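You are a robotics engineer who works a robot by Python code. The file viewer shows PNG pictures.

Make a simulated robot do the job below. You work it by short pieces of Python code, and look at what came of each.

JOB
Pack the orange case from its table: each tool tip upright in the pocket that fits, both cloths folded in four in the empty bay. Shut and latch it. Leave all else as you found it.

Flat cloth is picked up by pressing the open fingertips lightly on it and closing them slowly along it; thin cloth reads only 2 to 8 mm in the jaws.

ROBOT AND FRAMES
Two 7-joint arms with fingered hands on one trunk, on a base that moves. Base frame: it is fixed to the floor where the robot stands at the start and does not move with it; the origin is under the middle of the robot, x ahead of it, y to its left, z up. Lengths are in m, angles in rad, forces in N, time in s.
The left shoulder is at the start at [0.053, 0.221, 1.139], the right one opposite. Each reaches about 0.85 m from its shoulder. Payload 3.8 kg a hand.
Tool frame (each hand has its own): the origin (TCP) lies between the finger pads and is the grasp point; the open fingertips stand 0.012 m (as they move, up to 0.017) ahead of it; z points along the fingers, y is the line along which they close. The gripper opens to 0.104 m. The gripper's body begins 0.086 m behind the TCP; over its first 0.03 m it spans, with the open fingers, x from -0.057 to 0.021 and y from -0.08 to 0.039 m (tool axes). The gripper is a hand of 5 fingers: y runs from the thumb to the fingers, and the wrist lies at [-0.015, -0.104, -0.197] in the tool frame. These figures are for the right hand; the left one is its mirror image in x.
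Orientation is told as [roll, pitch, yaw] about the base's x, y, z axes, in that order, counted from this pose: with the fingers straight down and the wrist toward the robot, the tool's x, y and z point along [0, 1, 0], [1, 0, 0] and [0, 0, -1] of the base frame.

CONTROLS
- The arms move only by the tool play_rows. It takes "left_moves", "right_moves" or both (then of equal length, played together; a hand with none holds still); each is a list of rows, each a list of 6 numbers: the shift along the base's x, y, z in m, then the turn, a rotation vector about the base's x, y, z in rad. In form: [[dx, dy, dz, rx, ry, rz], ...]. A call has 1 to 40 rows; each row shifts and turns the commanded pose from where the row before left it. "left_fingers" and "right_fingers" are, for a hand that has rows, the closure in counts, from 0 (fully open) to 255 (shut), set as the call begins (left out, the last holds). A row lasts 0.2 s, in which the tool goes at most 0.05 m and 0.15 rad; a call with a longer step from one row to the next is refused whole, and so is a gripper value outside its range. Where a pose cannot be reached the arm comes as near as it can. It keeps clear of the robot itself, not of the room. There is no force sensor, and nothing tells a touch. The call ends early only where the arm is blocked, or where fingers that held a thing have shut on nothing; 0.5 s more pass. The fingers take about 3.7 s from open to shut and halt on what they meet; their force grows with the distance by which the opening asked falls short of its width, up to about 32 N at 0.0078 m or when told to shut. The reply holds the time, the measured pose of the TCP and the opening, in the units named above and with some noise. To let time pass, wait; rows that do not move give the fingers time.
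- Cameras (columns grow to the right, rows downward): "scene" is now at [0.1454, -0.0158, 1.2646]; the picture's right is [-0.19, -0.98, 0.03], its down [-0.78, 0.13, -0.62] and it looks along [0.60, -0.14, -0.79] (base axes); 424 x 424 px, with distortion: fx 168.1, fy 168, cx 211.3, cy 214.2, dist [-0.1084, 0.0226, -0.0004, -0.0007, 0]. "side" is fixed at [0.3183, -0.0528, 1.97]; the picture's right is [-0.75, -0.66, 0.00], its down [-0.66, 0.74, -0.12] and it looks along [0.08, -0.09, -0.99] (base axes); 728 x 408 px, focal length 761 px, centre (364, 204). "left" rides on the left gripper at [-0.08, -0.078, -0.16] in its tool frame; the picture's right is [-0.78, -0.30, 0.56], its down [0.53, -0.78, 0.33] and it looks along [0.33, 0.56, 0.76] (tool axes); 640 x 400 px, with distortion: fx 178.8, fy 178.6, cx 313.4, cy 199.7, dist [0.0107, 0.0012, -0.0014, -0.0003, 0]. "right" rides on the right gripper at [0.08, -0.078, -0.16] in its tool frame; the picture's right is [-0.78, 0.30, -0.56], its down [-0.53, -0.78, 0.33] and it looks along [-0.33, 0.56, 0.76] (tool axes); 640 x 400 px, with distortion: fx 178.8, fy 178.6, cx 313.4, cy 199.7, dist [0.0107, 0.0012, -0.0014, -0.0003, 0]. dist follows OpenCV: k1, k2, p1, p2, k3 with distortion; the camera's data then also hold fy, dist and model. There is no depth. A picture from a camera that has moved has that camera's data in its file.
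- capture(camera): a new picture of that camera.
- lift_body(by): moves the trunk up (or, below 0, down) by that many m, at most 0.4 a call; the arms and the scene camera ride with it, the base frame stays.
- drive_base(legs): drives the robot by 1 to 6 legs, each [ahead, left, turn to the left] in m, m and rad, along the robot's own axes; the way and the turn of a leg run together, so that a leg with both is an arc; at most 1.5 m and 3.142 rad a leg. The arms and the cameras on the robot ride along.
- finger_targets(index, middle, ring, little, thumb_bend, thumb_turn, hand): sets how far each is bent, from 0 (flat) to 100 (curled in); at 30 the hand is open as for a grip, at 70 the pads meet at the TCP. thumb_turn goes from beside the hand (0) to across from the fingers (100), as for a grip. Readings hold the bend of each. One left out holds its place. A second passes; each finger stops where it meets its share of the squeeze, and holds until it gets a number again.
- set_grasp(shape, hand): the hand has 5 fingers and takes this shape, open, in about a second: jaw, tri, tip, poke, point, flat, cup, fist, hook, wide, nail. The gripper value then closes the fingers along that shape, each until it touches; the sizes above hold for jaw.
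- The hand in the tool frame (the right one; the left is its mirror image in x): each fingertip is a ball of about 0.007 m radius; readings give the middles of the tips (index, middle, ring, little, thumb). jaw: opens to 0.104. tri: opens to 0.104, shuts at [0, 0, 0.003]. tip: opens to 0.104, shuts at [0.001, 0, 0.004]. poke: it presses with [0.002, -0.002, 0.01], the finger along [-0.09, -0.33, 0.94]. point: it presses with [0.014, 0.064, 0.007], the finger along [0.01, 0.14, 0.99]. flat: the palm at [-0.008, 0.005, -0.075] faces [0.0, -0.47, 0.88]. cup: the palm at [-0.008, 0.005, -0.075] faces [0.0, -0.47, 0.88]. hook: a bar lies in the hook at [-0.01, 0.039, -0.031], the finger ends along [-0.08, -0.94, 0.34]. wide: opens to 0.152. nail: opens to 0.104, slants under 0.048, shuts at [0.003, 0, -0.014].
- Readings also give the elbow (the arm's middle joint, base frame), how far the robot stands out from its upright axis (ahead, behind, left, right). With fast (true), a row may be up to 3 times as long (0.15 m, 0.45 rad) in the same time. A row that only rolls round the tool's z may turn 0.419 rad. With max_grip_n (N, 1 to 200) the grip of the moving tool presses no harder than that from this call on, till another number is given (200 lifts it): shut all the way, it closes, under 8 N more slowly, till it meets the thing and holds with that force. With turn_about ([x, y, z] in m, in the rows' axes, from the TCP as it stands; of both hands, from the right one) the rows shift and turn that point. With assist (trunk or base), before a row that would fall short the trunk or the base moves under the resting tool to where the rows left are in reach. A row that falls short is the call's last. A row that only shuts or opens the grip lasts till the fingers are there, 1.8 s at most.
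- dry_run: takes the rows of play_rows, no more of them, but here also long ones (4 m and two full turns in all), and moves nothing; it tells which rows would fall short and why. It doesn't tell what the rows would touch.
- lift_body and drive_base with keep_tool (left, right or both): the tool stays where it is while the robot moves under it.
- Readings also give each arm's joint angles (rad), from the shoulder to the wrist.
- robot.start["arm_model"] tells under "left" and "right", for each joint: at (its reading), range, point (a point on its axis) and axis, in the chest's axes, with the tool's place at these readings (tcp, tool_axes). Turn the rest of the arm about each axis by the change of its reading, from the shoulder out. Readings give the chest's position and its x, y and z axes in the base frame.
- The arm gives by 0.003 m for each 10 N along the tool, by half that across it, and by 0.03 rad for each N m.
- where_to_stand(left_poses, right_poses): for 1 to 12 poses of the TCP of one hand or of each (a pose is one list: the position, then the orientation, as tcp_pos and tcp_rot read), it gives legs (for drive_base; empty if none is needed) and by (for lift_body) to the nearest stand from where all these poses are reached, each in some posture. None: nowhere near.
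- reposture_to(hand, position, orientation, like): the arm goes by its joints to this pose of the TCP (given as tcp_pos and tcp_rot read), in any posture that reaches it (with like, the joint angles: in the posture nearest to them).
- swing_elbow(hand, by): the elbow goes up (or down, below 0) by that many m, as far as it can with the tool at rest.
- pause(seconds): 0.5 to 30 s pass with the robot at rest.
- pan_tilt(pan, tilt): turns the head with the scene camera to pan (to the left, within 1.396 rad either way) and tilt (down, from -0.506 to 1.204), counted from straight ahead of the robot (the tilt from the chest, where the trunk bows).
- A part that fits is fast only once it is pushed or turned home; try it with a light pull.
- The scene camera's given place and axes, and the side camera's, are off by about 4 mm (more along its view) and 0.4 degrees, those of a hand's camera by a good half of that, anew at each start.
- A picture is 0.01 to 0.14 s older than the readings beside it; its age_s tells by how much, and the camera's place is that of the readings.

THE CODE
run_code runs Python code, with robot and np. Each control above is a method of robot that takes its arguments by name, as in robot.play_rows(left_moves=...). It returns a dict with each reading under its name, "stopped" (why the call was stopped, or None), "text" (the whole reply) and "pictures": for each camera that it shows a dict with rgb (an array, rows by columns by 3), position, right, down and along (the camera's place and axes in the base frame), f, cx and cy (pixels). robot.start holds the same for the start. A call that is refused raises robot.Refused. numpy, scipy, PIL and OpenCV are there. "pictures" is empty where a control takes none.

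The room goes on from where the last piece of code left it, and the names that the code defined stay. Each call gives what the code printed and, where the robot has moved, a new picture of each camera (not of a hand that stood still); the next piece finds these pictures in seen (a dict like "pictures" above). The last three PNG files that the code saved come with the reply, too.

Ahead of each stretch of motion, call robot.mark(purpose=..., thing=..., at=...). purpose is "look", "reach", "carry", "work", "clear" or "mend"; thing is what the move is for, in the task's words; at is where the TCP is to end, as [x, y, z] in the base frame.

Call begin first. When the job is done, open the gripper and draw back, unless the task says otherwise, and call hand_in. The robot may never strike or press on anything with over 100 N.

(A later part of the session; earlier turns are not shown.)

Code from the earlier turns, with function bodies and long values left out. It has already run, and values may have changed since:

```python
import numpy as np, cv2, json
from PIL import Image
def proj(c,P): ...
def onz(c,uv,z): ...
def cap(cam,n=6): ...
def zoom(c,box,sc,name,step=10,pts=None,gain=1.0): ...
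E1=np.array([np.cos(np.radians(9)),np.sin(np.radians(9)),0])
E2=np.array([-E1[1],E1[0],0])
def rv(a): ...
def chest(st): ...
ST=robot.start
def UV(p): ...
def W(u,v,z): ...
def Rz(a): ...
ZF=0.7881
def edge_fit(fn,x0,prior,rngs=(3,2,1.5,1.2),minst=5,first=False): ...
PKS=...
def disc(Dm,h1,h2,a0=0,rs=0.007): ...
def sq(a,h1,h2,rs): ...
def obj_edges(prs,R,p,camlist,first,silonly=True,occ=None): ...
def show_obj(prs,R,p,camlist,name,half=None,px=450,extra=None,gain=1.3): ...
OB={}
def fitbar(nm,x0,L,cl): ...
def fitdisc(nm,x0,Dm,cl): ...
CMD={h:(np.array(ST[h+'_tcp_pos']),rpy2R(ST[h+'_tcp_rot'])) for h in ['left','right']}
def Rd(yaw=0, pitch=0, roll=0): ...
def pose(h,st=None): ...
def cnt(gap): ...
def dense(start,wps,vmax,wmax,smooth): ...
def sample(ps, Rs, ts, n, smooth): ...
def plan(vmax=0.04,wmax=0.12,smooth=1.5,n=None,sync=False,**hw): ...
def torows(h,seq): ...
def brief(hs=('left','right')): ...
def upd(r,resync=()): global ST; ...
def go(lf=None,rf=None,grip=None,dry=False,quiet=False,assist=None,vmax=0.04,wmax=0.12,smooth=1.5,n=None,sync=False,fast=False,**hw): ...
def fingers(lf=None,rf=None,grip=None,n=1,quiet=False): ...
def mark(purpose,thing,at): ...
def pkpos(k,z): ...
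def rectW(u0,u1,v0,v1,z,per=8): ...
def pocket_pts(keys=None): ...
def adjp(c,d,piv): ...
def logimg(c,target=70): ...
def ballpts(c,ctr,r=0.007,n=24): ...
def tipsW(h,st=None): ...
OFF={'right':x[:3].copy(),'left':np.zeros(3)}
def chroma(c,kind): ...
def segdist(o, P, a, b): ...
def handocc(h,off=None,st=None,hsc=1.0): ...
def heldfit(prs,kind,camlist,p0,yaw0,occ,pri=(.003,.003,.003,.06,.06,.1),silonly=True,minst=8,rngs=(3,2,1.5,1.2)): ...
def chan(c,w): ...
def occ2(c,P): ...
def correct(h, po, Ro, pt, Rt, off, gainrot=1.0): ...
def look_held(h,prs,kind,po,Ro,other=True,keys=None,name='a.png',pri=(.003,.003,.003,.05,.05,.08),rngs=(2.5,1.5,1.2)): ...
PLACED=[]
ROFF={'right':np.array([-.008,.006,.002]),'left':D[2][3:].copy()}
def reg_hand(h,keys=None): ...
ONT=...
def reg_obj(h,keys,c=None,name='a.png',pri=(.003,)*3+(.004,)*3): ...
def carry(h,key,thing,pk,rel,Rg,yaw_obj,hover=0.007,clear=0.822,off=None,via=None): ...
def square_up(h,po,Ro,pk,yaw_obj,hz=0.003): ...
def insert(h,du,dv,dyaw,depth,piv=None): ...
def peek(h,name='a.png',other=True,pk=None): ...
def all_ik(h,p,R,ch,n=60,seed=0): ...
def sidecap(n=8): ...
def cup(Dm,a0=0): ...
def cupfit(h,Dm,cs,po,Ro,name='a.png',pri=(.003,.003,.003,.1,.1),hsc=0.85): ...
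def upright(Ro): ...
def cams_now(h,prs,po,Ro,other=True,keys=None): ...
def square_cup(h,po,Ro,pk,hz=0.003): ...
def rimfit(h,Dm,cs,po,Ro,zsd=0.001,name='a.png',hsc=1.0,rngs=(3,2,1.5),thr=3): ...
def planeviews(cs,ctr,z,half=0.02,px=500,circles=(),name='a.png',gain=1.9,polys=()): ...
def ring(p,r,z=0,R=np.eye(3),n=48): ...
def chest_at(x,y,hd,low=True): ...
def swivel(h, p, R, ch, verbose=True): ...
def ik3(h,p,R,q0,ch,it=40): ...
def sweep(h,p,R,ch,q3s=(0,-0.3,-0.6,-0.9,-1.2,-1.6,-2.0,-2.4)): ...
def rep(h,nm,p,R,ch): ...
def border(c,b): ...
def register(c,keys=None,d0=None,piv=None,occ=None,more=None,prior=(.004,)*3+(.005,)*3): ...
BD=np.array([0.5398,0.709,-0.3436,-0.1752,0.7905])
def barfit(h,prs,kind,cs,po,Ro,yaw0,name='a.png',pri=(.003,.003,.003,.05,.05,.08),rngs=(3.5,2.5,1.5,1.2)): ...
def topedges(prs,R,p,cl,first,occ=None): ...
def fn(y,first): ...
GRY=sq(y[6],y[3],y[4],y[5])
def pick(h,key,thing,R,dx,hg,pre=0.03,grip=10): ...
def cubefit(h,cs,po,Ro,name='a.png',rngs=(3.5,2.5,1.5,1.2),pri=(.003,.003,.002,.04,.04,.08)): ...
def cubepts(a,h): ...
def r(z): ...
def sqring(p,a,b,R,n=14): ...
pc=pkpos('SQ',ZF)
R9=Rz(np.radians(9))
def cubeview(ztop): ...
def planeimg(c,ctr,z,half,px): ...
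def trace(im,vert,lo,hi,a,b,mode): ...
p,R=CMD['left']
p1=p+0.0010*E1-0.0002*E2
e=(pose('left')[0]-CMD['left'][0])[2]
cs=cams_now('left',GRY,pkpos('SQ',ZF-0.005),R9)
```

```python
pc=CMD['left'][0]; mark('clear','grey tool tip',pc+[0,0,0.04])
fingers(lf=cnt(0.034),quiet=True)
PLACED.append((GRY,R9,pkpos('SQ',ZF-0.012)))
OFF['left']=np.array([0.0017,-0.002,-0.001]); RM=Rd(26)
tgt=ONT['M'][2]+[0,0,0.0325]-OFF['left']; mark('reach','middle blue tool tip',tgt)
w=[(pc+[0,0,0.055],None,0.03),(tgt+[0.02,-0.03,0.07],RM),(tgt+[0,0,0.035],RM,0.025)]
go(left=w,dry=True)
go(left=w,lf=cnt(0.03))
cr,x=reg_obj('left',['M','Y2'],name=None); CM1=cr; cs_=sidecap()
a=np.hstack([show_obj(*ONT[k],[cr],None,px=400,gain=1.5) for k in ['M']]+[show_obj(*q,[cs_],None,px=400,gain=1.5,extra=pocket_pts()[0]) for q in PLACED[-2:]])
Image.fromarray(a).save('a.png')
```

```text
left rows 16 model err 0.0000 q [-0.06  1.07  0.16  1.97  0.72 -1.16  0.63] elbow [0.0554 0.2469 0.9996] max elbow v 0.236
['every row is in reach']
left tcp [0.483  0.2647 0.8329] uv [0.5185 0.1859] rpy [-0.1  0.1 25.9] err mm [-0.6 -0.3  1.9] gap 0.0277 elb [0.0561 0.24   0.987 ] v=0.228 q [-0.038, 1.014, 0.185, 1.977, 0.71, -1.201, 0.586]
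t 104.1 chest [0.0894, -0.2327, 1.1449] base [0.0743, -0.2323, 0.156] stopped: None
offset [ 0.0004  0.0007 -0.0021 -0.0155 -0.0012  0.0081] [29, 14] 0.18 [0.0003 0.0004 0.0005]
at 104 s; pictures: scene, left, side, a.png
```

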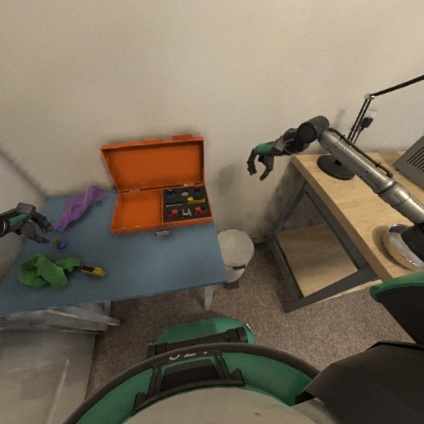

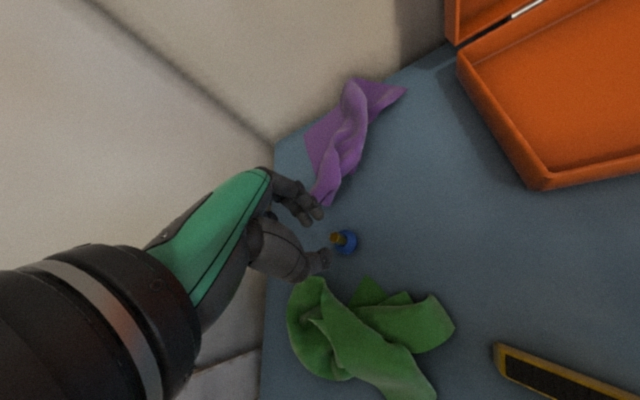

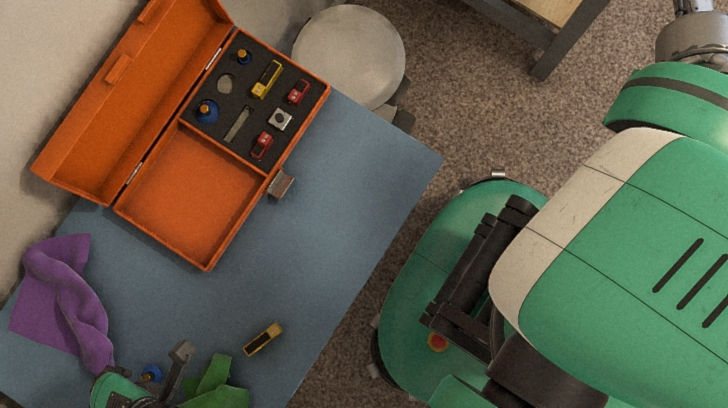

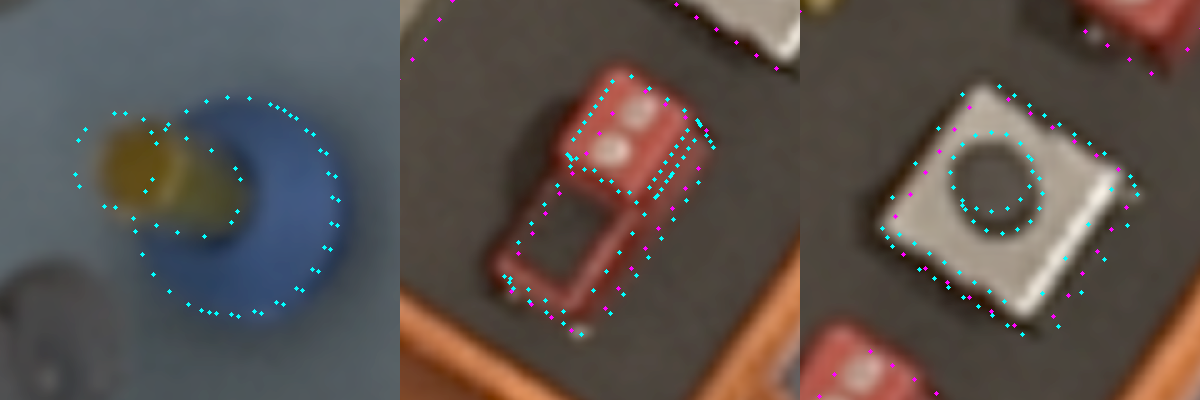

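```python
c=cap('left',10); p,R=pose('left')
bl=chan(c,[-1,0,1])['rgb'][220:265,320:370,0]; ye=chan(c,[1,.3,-1.3])['rgb'][220:265,320:370,0]
zoom(c,(320,220,370,265),16,'a.png',gain=1.6,step=5)
OFF['left']=np.array([0.0017,-0.002,-0.001])
cr,x=reg_obj('left',['M'],c=c,name='b.png',pri=(.002,.002,.001,.002,.002,.002))
```

```text
offset [ 0.0005  0.0002 -0.0012 -0.0143 -0.0005  0.004 ] [27] 0.14 [0.0002 0.0004 0.0009]
at 104 s; pictures: a.png, b.png
```

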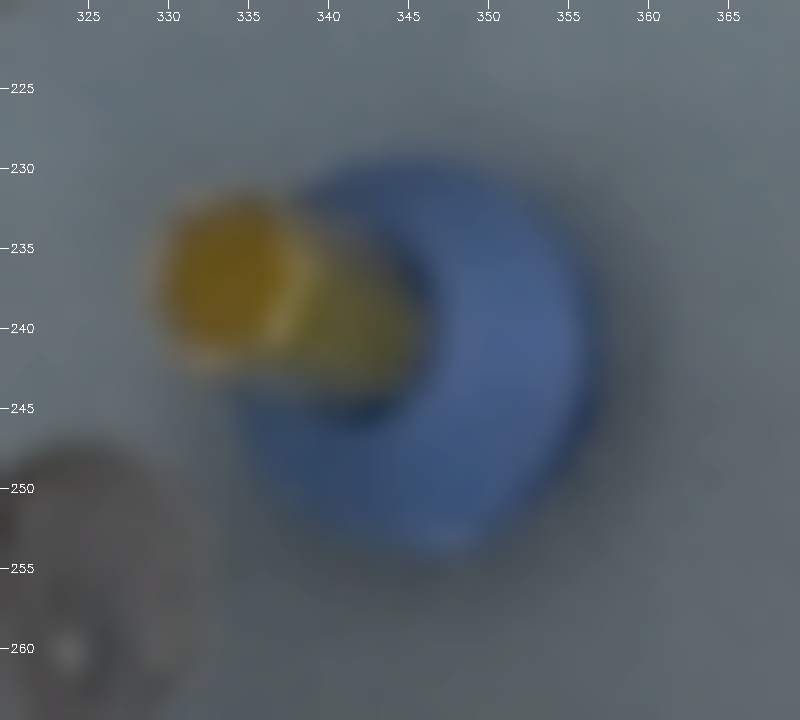

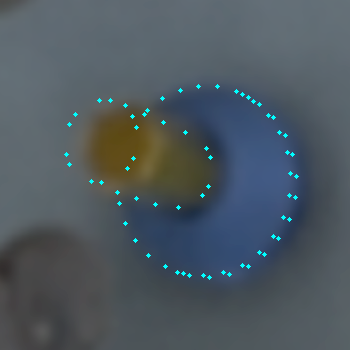

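```python
c2=adjp(c,np.r_[0,0,0,ROFF['left']],p)
a=onz(c2,(334.2,237),0.8015)[0]; b=onz(c2,(346,241.8),0.7645)[0]; print(a,b)
OFF['left']=np.r_[ONT['M'][2][:2]-(a[:2]+b[:2])/2,-0.0005]; print(OFF['left'])
rel,Rg=pick('left','M','middle blue tool tip',RM,0.0005,0.028,pre=0.027,grip=7)
assert ST['left_finger_gap']>0.0015
OFF['left']=np.array([0.002,0.0015,0.001])
yo=np.arctan2(ONT['M'][1][1,0],ONT['M'][1][0,0])-np.radians(26+2)
po,Ro=carry('left','M','middle blue tool tip','cM',rel,Rg,yo,hover=0.008,clear=0.828)
cs=cams_now('left',ONT['M'][0],po,Ro); cs_=sidecap(10); po,Ro=cupfit('left',0.032,cs,po,Ro,name='b.png'); print(PKS['cM'])
pc=pkpos('cM',ZF); planeviews(cs+[cs_],pc,ZF,half=0.03125,circles=[(ring(pc,0.017),(255,0,255)),(ring(po,0.016,0,Ro),(0,255,255))]);
```

```text
[0.484  0.2593 0.8015] [0.484  0.2602 0.7645]
[ 0.0013  0.0032 -0.0005]
left gap 0.0048 bend [68.0, 68.0, 97.0, 98.0, 67.0, 100.0] tips [[-0.0092, 0.0088, 0.0032], [0.0091, 0.0097, 0.0044], [0.0252, -0.0068, -0.0594], [0.0356, -0.0077, -0.0655], [0.0002, -0.0109, 0.0022]] err [ 0.6 -0.1 -0.3] t 106.9 None
left tcp [ 0.71   -0.1556  0.8258] uv [ 0.6769 -0.2648] rpy [-0.1  0.  -2.2] err mm [ 1.6 -0.8 -0.5] gap 0.004 elb [0.326  0.0271 0.964 ] v=-0.024 q [1.007, 0.072, -0.798, 1.236, 0.304, -1.267, 0.555]
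t 110.8 chest [0.0893, -0.2332, 1.1453] base [0.0743, -0.2323, 0.156] stopped: None
left offset [ 0.0005 -0.0012  0.0021 -0.0113 -0.0123  0.0025] [132] 0.19
right offset [ 0.0014  0.0036  0.0002 -0.017   0.0063  0.0034] [164] 0.11
[ 0.6777 -0.2639] 0.7985 axis [-0.1052 -0.0661  0.9922] [18, 25, 7, 5] 0.49 [0.0005 0.0004 0.001  0.0132 0.0112]
[ 0.6781 -0.2648] 0.8011 axis [-0.1451 -0.0785  0.9863] [13, 21, 7, 4] 0.22 [0.0003 0.0005 0.0008 0.0102 0.0084]
(0.6772, -0.2626, 0.034, 0)
cam dir uv [-0.82 -0.57] tan 0.57
cam dir uv [-0.64 -0.77] tan 0.97
cam dir uv [-0.92  0.4 ] tan 0.34
at 111 s; pictures: scene, left, side, b.png, a.png
```

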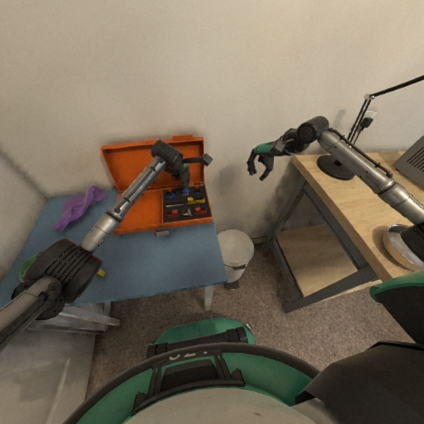

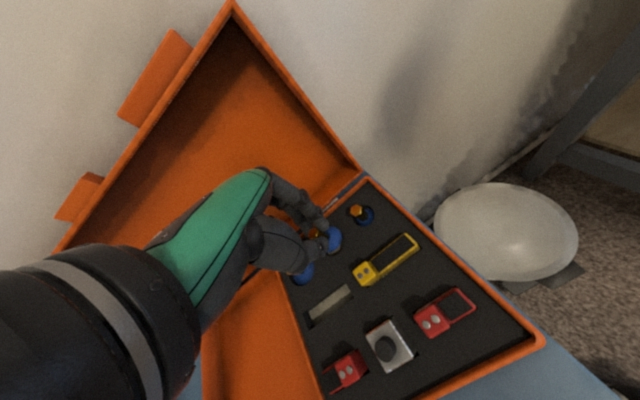

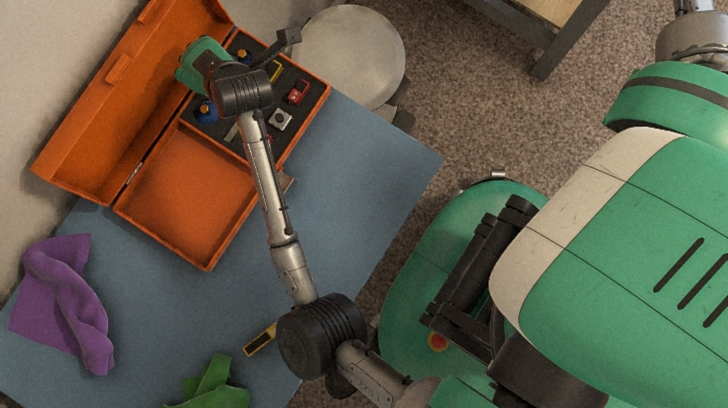

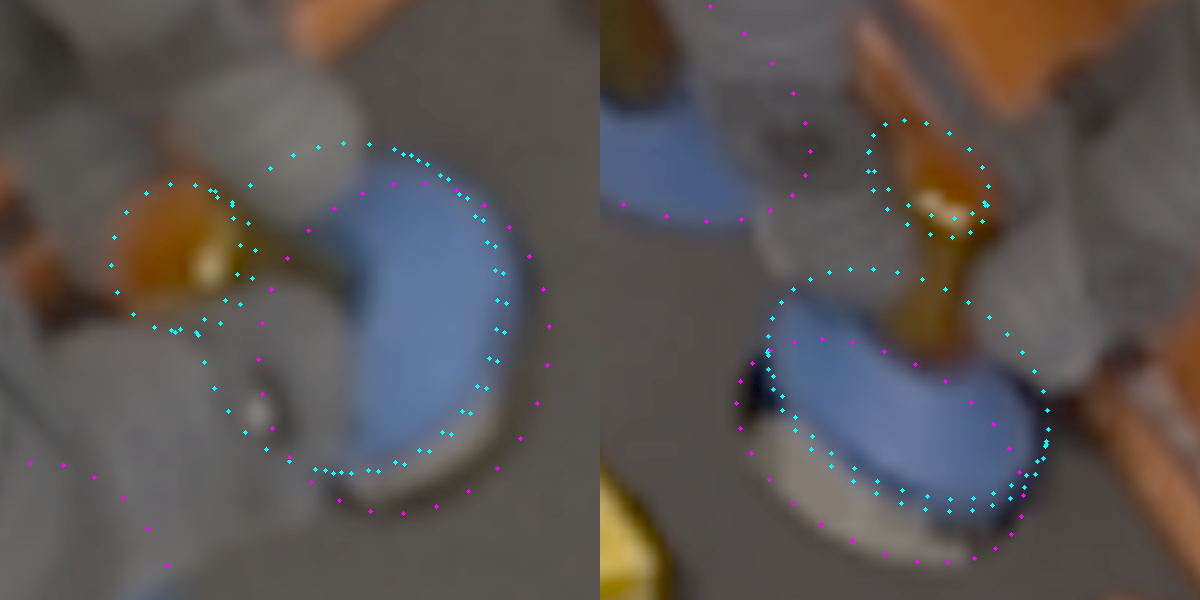

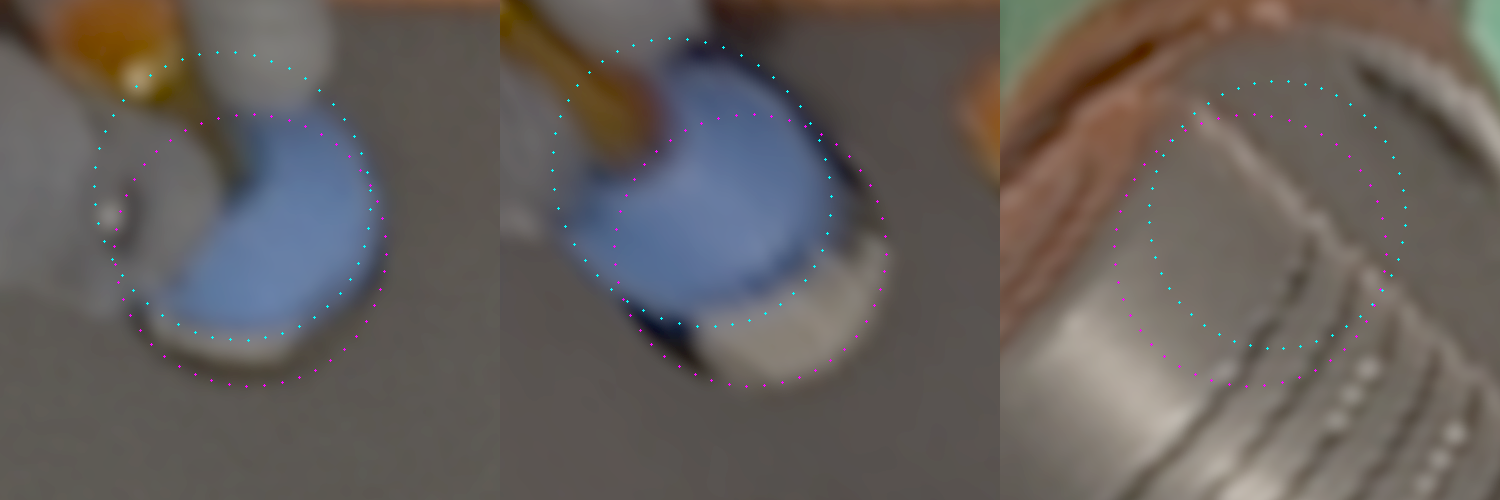

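```python
zoom(cs[0],(260,160,560,400),5,'a.png',gain=1.6,pts=proj(cs[0],np.r_[pocket_pts()[0],border(cs[0],BD)[0]]));
```

```text
at 111 s; pictures: a.png
```

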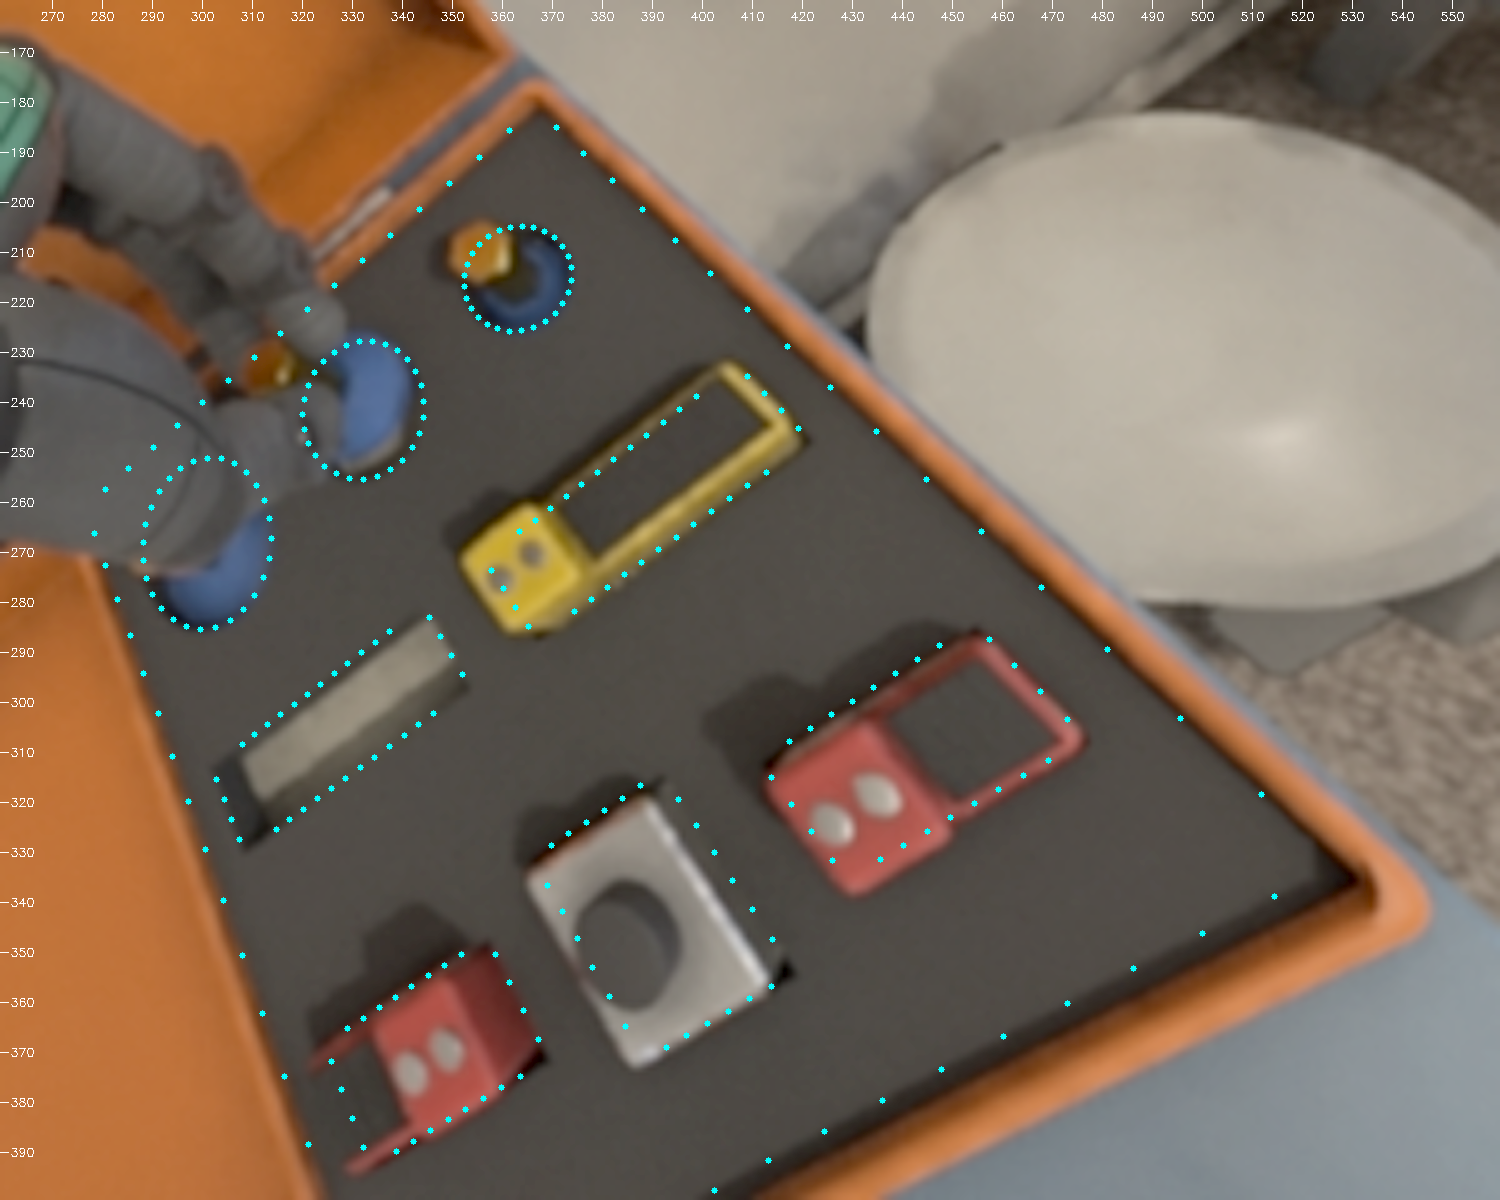

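```python
def register(c,keys=None,d0=None,piv=None,occ=None,more=None,prior=(.004,)*3+(.005,)*3):
    P,T=pocket_pts(keys); P2,T2=border(c,BD); piv=c['position'] if piv is None else piv
    vis=np.ones(len(P),bool) if occ is None else ~occ(P); vis2=np.ones(len(P2),bool) if occ is None else ~occ(P2)
    cl=logimg(c); co=chan(c,[0.35,0.1,-0.45])
    def fn(x,first): return [(adjp(cl,x+0,piv),P,T,vis),(adjp(co,x+0,piv),P2[::2],T2[::2],vis2[::2])]
    x,inf=edge_fit(fn,d0,prior,rngs=(3,2,1.5,1.2),minst=4,first=True)
    return adjp(c,x,piv),x,inf
OFF['left']=np.array([0.002,0.001,0.001]); ROFF['left']=np.array([-0.018,-0.003,0.002])
cs=cams_now('left',ONT['M'][0],po,Ro); po,Ro=cupfit('left',0.032,cs,po,Ro,name='b.png')
planeviews(cs,pc,ZF,half=0.03125,circles=[(ring(pc,0.017),(255,0,255)),(ring(po,0.016,0,Ro),(0,255,255))]);
```

```text
left offset [ 0.0006 -0.0011  0.0022 -0.0183 -0.0068  0.0014] [106, 3] 0.18
right offset [ 0.0013  0.004  -0.0001 -0.0174  0.0049  0.0031] [114, 17] 0.1
[ 0.6772 -0.2641] 0.7994 axis [-0.101  -0.0713  0.9923] [20, 25, 7, 4] 0.48 [0.0005 0.0004 0.0008 0.0131 0.0102]
[ 0.6784 -0.2642] 0.8007 axis [-0.1428 -0.0805  0.9865] [13, 21, 7, 5] 0.23 [0.0003 0.0005 0.0008 0.0118 0.0084]
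cam dir uv [-0.82 -0.57] tan 0.56
cam dir uv [-0.64 -0.77] tan 0.97
at 111 s; pictures: b.png, a.png
```

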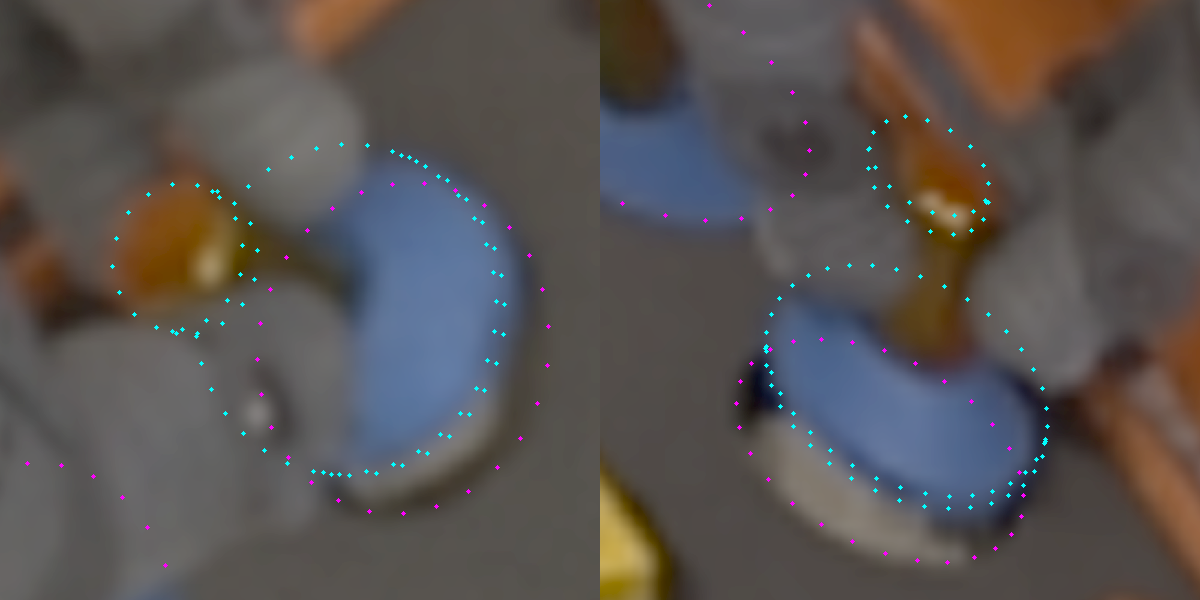

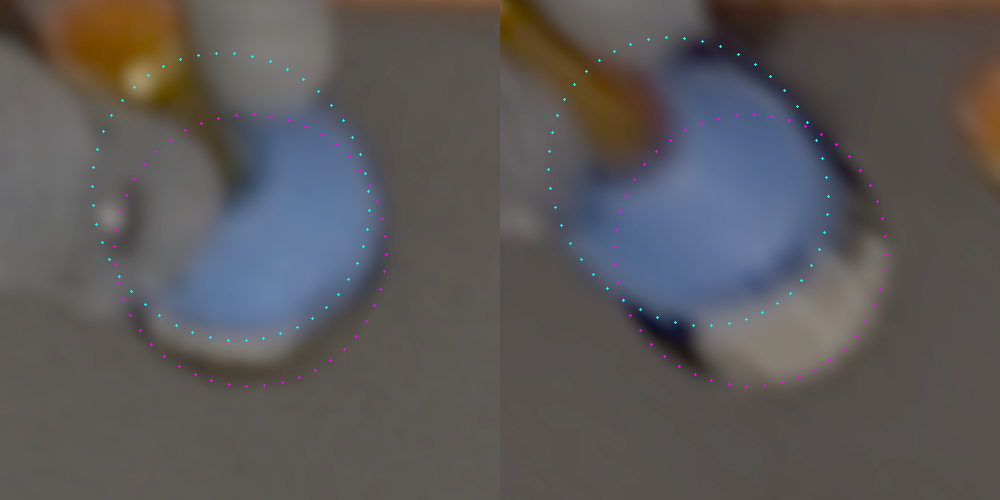

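```python
ax=np.array([-0.105,-0.068,0.99]); ax/=np.linalg.norm(ax); a=np.cross([0,0,1],ax); Ro=rv(a/np.linalg.norm(a)*np.arccos(ax[2]))
po=W(0.6776,-0.2644,0.7985)
po,Ro=square_cup('left',po,Ro,'cM',hz=0.003)
cs=cams_now('left',ONT['M'][0],po,Ro); cs_=sidecap(10); po2,Ro2=cupfit('left',0.032,cs,po,Ro,name=None)
planeviews(cs+[cs_],pc,ZF,half=0.025,circles=[(ring(pc,0.017),(255,0,255)),(ring(po,0.016,0,Ro),(0,255,255))]);
```

```text
corr mm [ 2.4  3.7 -7.5] [-3.9  6.  -0. ]
left tcp [ 0.712  -0.1514  0.8185] uv [ 0.6795 -0.2609] rpy [-3.9  5.7 -2.3] err mm [ 1.1 -0.3 -0.3] gap 0.004 elb [0.3349 0.0211 0.9739] v=-0.032 q [1.045, 0.04, -0.745, 1.114, 0.408, -1.281, 0.489]
t 112.1 chest [0.0892, -0.2331, 1.1453] base [0.0743, -0.2323, 0.156] stopped: None
left offset [ 0.0006 -0.0013  0.0011 -0.0139 -0.0001  0.0057] [102, 4] 0.28
right offset [ 0.0017  0.0038 -0.0006 -0.016   0.0067  0.0035] [101, 15] 0.1
[ 0.6787 -0.2619] 0.7876 axis [0.0001 0.022  0.9998] [16, 23, 10, 8] 0.31 [0.0002 0.0003 0.0007 0.0121 0.0104]
[ 0.677  -0.2632] 0.7933 axis [-0.0192  0.0149  0.9997] [16, 20, 8, 4] 0.33 [0.0002 0.0004 0.0008 0.01   0.0098]
cam dir uv [-0.79 -0.61] tan 0.43
cam dir uv [-0.64 -0.77] tan 0.97
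cam dir uv [-0.92  0.4 ] tan 0.34
at 112 s; pictures: scene, left, side, a.png
```

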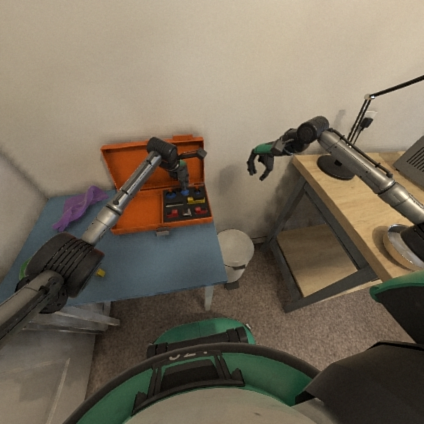

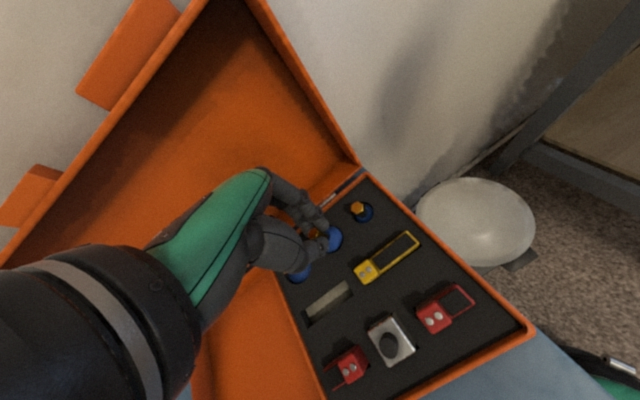

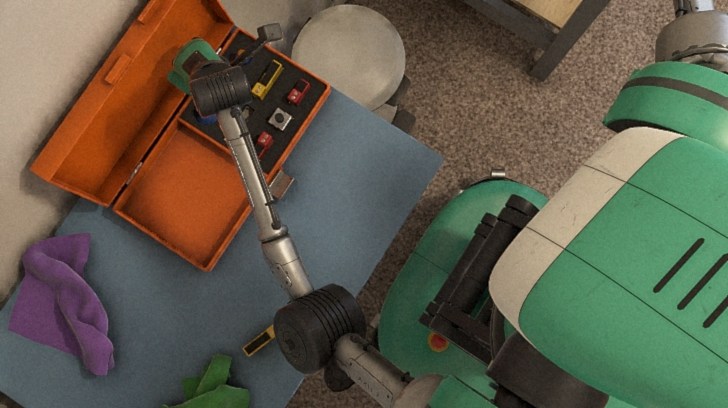

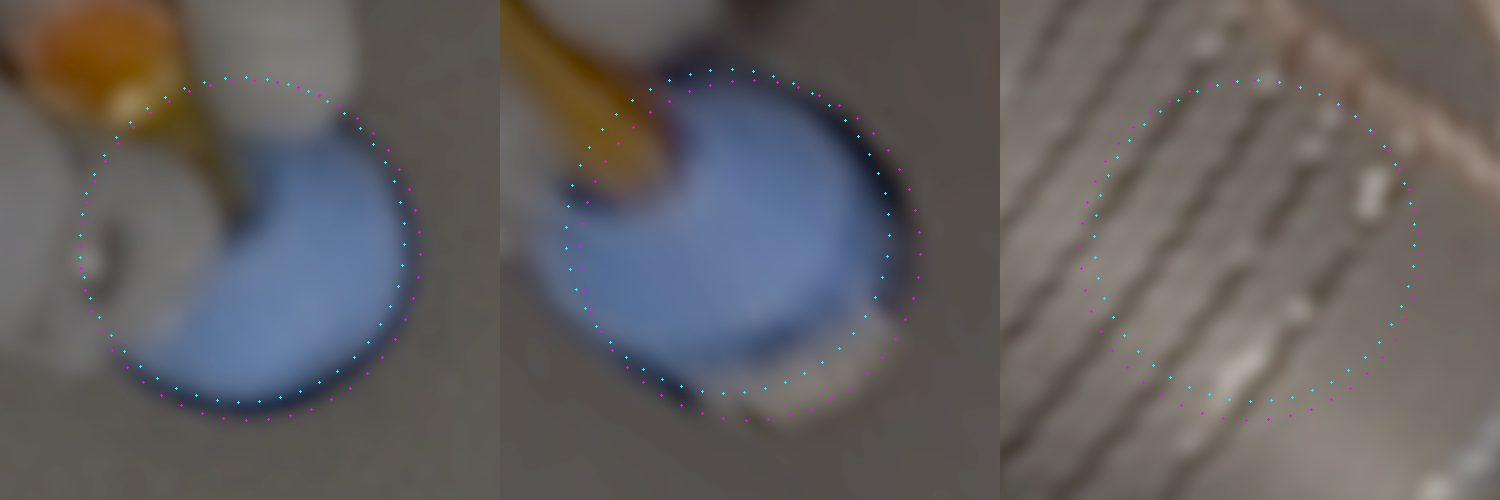

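```python
p,R=CMD['left']; e0=(pose('left')[0]-p)[2]; p1=p-0.0003*E1-0.0003*E2
go(left=[(p1,R,0.002),(p1-[0,0,0.006],R,0.003)],smooth=0.5)
cs=cams_now('left',ONT['M'][0],pkpos('cM',ZF-0.003),Ro)
planeviews(cs,pc,ZF,half=0.025,circles=[(ring(pc,0.017),(255,0,255))]); print(ST['left_fingertips'])
```

```text
left tcp [ 0.7118 -0.152   0.8127] uv [ 0.6793 -0.2615] rpy [-3.9  5.7 -2.3] err mm [ 1.2 -0.6 -0.1] gap 0.004 elb [0.3331 0.02   0.9721] v=-0.032 q [1.038, 0.038, -0.747, 1.107, 0.405, -1.267, 0.489]
t 112.9 chest [0.0893, -0.2331, 1.1453] base [0.0743, -0.2323, 0.156] stopped: None
left offset [ 0.0009 -0.0014  0.0013 -0.0149  0.0009  0.0052] [96, 3] 0.24
right offset [ 0.0016  0.004  -0.0004 -0.0169  0.0063  0.0034] [103, 16] 0.1
cam dir uv [-0.79 -0.61] tan 0.44
cam dir uv [-0.64 -0.77] tan 0.97
[[-0.009, 0.0073, 0.004], [0.0074, 0.0084, 0.0041], [0.0243, -0.0045, -0.0638], [0.0362, -0.0054, -0.0695], [-0.0011, -0.0106, 0.0025]]
at 113 s; pictures: scene, left, side, a.png
```

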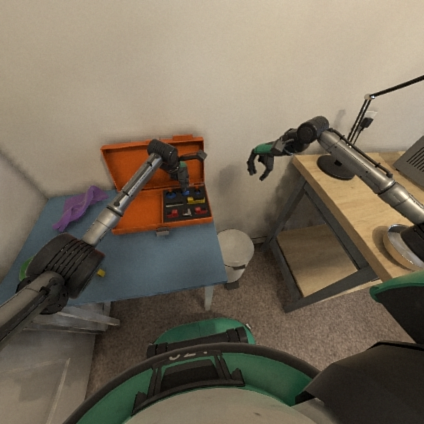

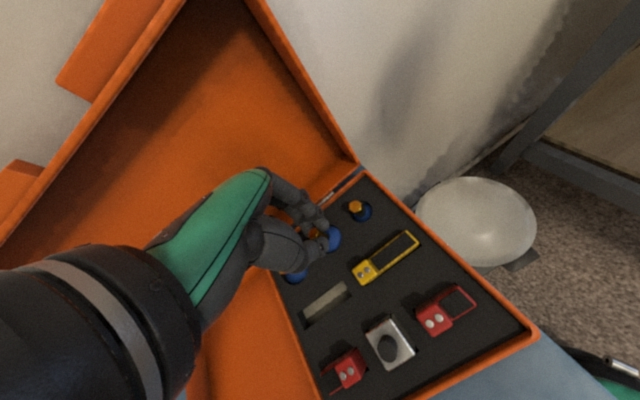

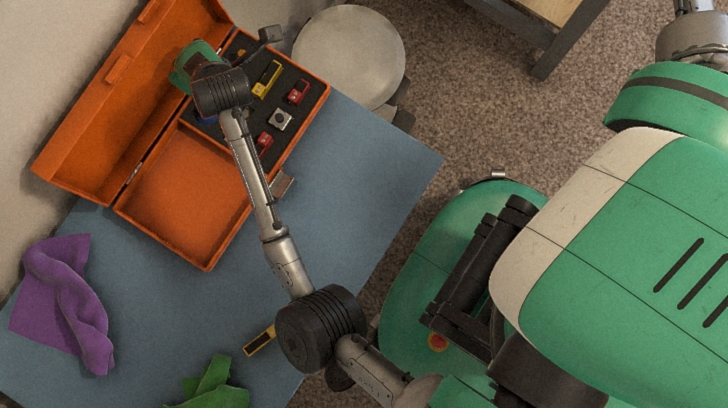

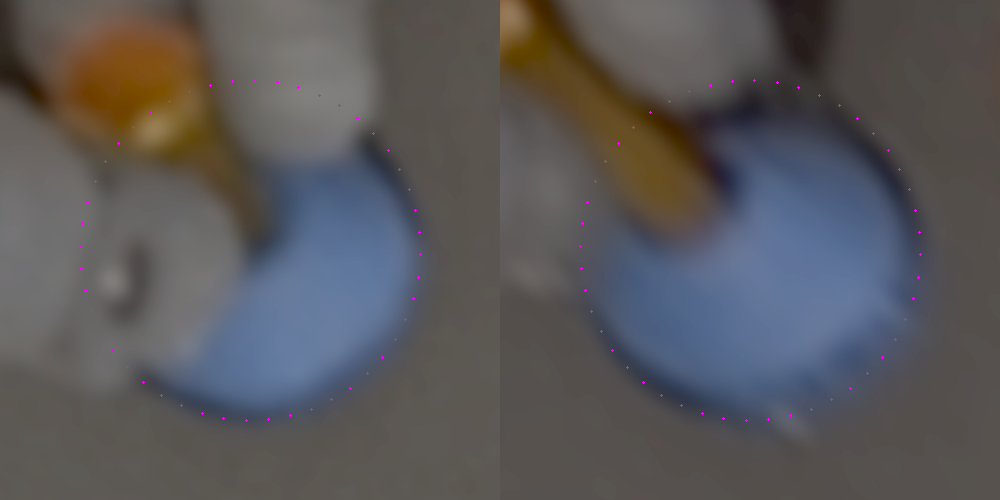

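```python
po2,Ro2=cupfit('left',0.032,cs,pkpos('cM',ZF-0.001),Ro,name='b.png')
```

```text
[ 0.6774 -0.2636] 0.7915 axis [-0.0832 -0.0455  0.9955] [14, 23, 7, 1] 0.19 [0.0002 0.0003 0.0007 0.009  0.0082]
[ 0.6769 -0.2629] 0.7881 axis [-0.0239 -0.012   0.9996] [19, 21, 7, 3] 0.19 [0.0002 0.0002 0.0006 0.0092 0.0082]
at 113 s; pictures: b.png
```

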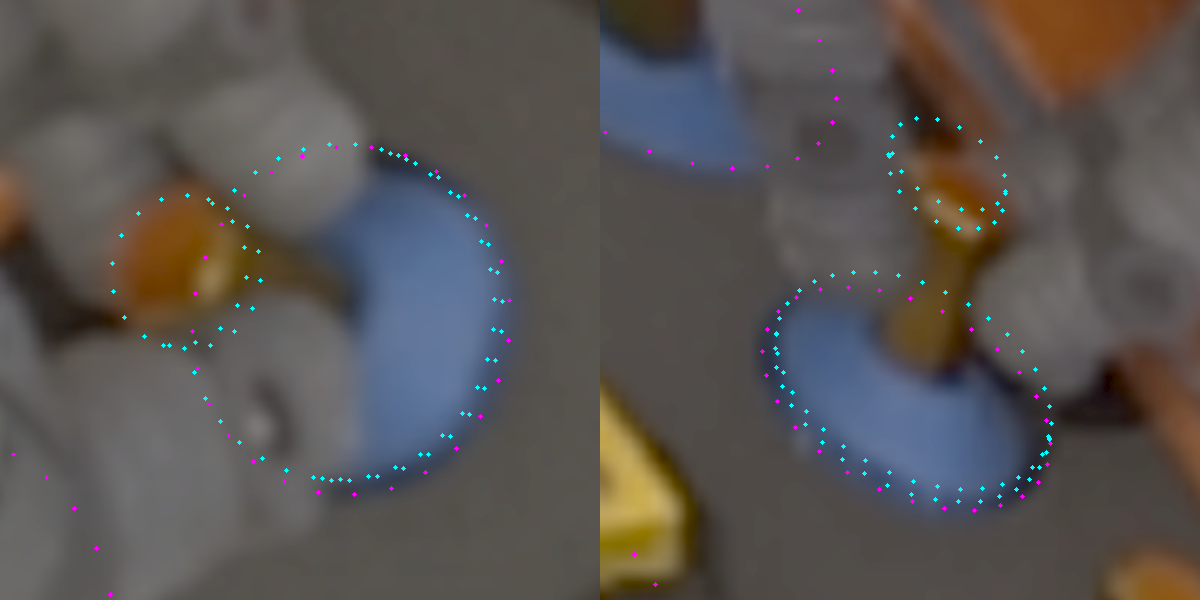

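```python
p,R=CMD['left']; p1=p+0.0005*E1+0.0005*E2
go(left=[(p1,R,0.002),(p1-[0,0,0.004],R,0.003)],smooth=0.5)
cs=cams_now('left',ONT['M'][0],pkpos('cM',ZF-0.005),Ro)
po2,Ro2=cupfit('left',0.032,cs,pkpos('cM',ZF-0.005),Ro,name='b.png')
```

```text
left tcp [ 0.7124 -0.1517  0.809 ] uv [ 0.6799 -0.2613] rpy [-3.9  5.7 -2.3] err mm [ 1.4 -0.8  0.2] gap 0.004 elb [0.333  0.0192 0.972 ] v=-0.033 q [1.037, 0.037, -0.749, 1.096, 0.403, -1.257, 0.487]
t 113.7 chest [0.0893, -0.2331, 1.1453] base [0.0743, -0.2323, 0.156] stopped: None
left offset [ 0.0007 -0.0013  0.001  -0.0171 -0.0001  0.0046] [104, 4] 0.29
right offset [ 0.0015  0.0041 -0.0004 -0.0176  0.0063  0.0027] [114, 16] 0.11
[ 0.6782 -0.2631] 0.7886 axis [-0.0953 -0.0687  0.9931] [12, 20, 7, 0] 0.12 [0.0002 0.0003 0.0006 0.0085 0.0078]
[ 0.6774 -0.2627] 0.7876 axis [-0.0596 -0.0552  0.9967] [17, 19, 8, 0] 0.2 [0.0002 0.0003 0.0006 0.0089 0.0087]
at 114 s; pictures: scene, left, side, b.png
```

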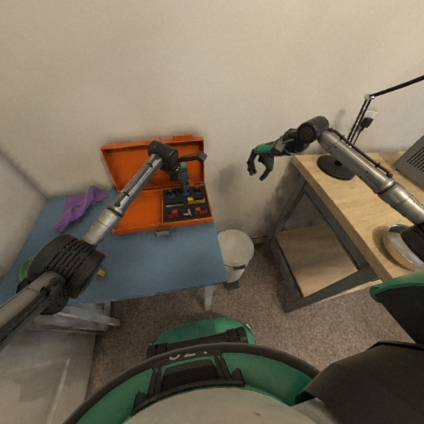

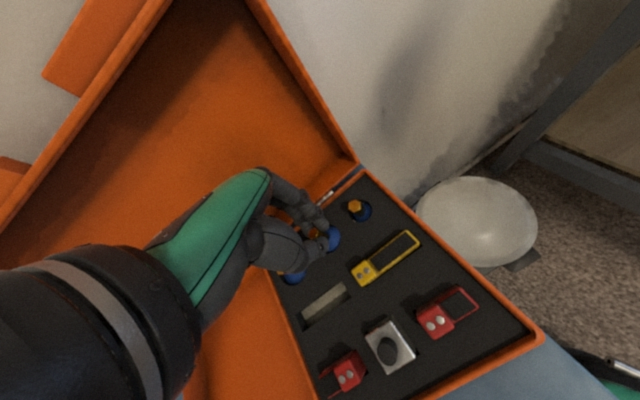

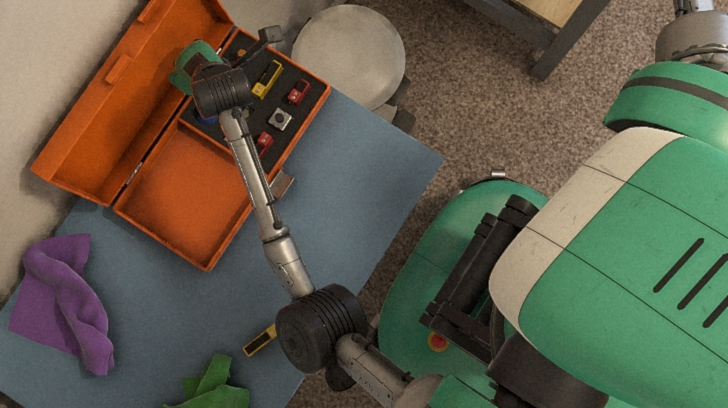

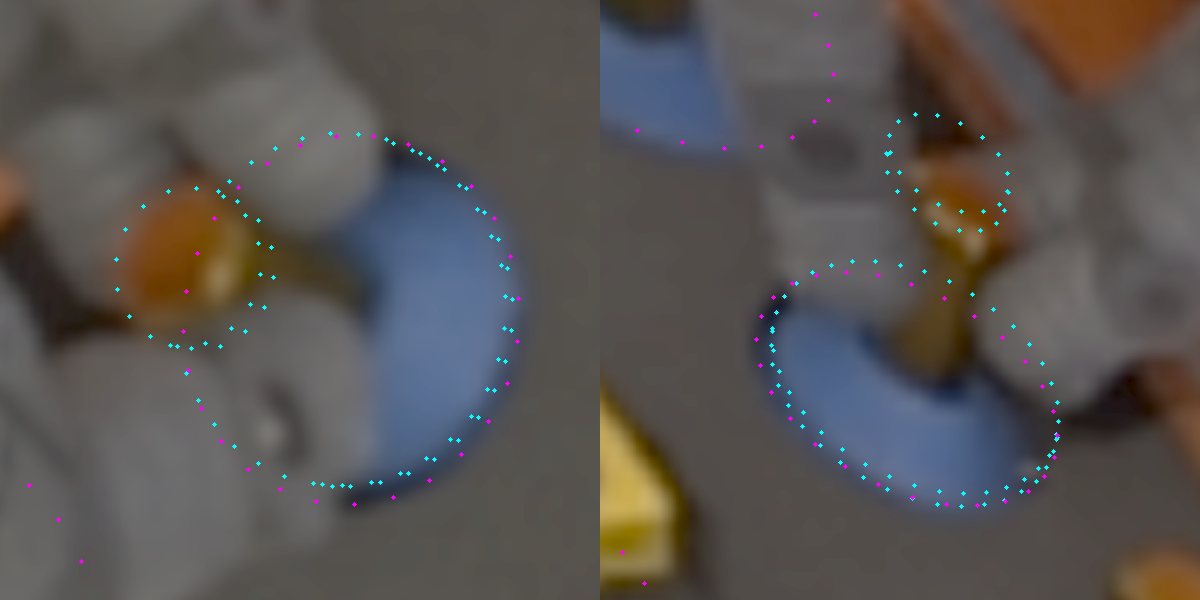

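```python
p,R=CMD['left']; go(left=[(p-[0,0,0.005],R,0.003)],smooth=0.5); peek('left',name='b.png')
pc=CMD['left'][0]
OFF['left']=np.array([0.0013,0.002,-0.0005]); yawY=np.degrees(OB['Y2'][2])+90; RY=Rd(yawY)
tgt=ONT['Y2'][2]+[0,0,0.022]-OFF['left']
w=[(pc+[-0.003,0,0.045],None,0.025),(pc+[-0.06,0.03,0.06],Rd(-4)),(tgt+[0.02,-0.02,0.075],RY),(tgt+[0,0,0.035],RY,0.025)]
go(left=w,dry=True); print(yawY); rep('left','Y2',tgt,RY,chest(ST))
```

```text
left tcp [ 0.7124 -0.1514  0.8046] uv [ 0.6799 -0.261 ] rpy [-4.   5.6 -2.3] err mm [ 1.4 -0.5  0.8] gap 0.0042 elb [0.3318 0.019  0.9711] v=-0.033 q [1.031, 0.037, -0.75, 1.089, 0.4, -1.244, 0.485]
t 114.5 chest [0.089, -0.2331, 1.1454] base [0.0743, -0.2323, 0.156] stopped: None
left rows 15 model err 0.0000 q [-0.58  0.97  0.42  2.42  0.89 -1.01  0.17] elbow [-0.0256  0.224   1.0063] max elbow v 0.244
['every row is in reach']
-11.263926767796079
   l Y2   -0.3 u0.21 v0.21 z1.27 | -0.6 u0.12 v0.26 z1.19 | -0.9 u0.10 v0.27 z1.17 | -1.2 u0.09 v0.27 z1.16 | -1.6 u0.09 v0.27 z1.14 | -2.0 u0.08 v0.27 z1.13 | -2.4 u0.06 v0.27 z1.11
at 115 s; pictures: scene, left, side, b.png
```

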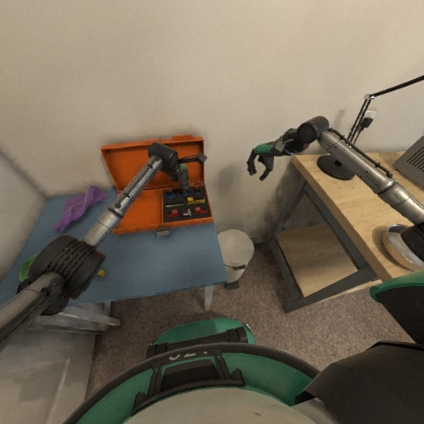

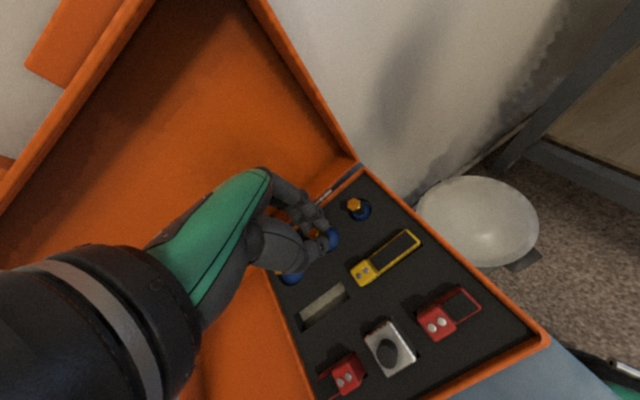

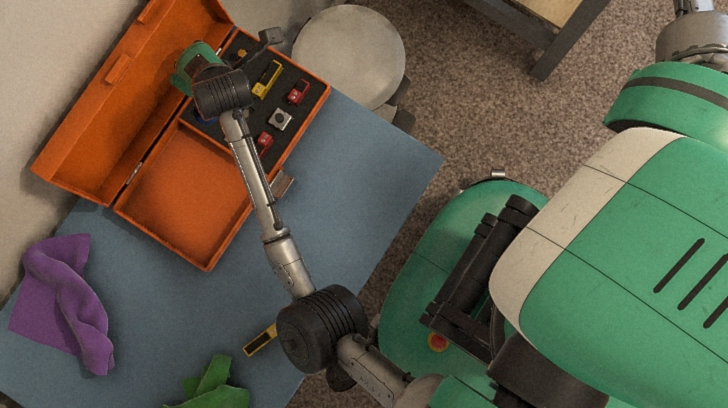

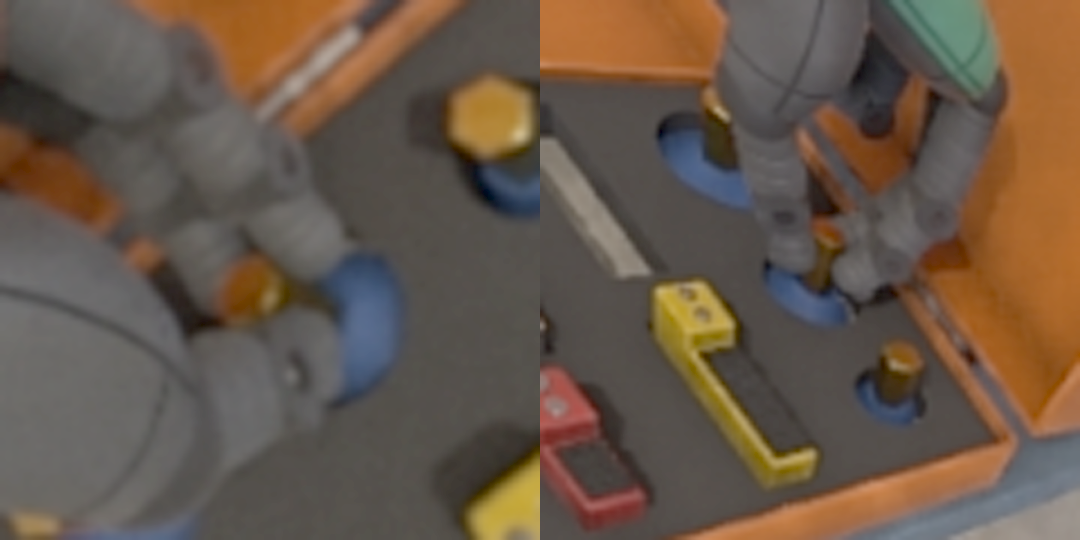

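```python
mark('clear','middle blue tool tip',pc+[0,0,0.04])
fingers(lf=cnt(0.024),quiet=True)
PLACED.append((cup(0.032),Rz(0),pkpos('cM',ZF-0.012)))
mark('reach','yellow tool tip',tgt)
go(left=w,lf=cnt(0.032))
cr,x=reg_obj('left',['Y2'],name=None,pri=(.003,.003,.001,.002,.002,.004)); CY2=cr; cs_=sidecap()
a=np.hstack([show_obj(*ONT['Y2'],[cr],None,px=500,gain=1.5)]+[show_obj(*PLACED[-1],[cs_],None,px=500,gain=1.5,extra=pocket_pts()[0])])
Image.fromarray(a).save('a.png')
```

```text
left tcp [0.3926 0.1037 0.8198] uv [0.404 0.041] rpy [ -0.2  -0.2 -11.2] err mm [ 0.7  0.1 -0.2] gap 0.029 elb [-0.0239  0.2299  1.0151] v=0.231 q [-0.606, 1.005, 0.436, 2.423, 0.901, -0.984, 0.192]
t 119.8 chest [0.0892, -0.2326, 1.1446] base [0.0744, -0.2323, 0.156] stopped: None
offset [ 0.0014  0.0029  0.0007 -0.0181 -0.0019  0.0058] [30] 0.2 [0.0004 0.0002 0.0009]
at 120 s; pictures: scene, left, side, a.png
```

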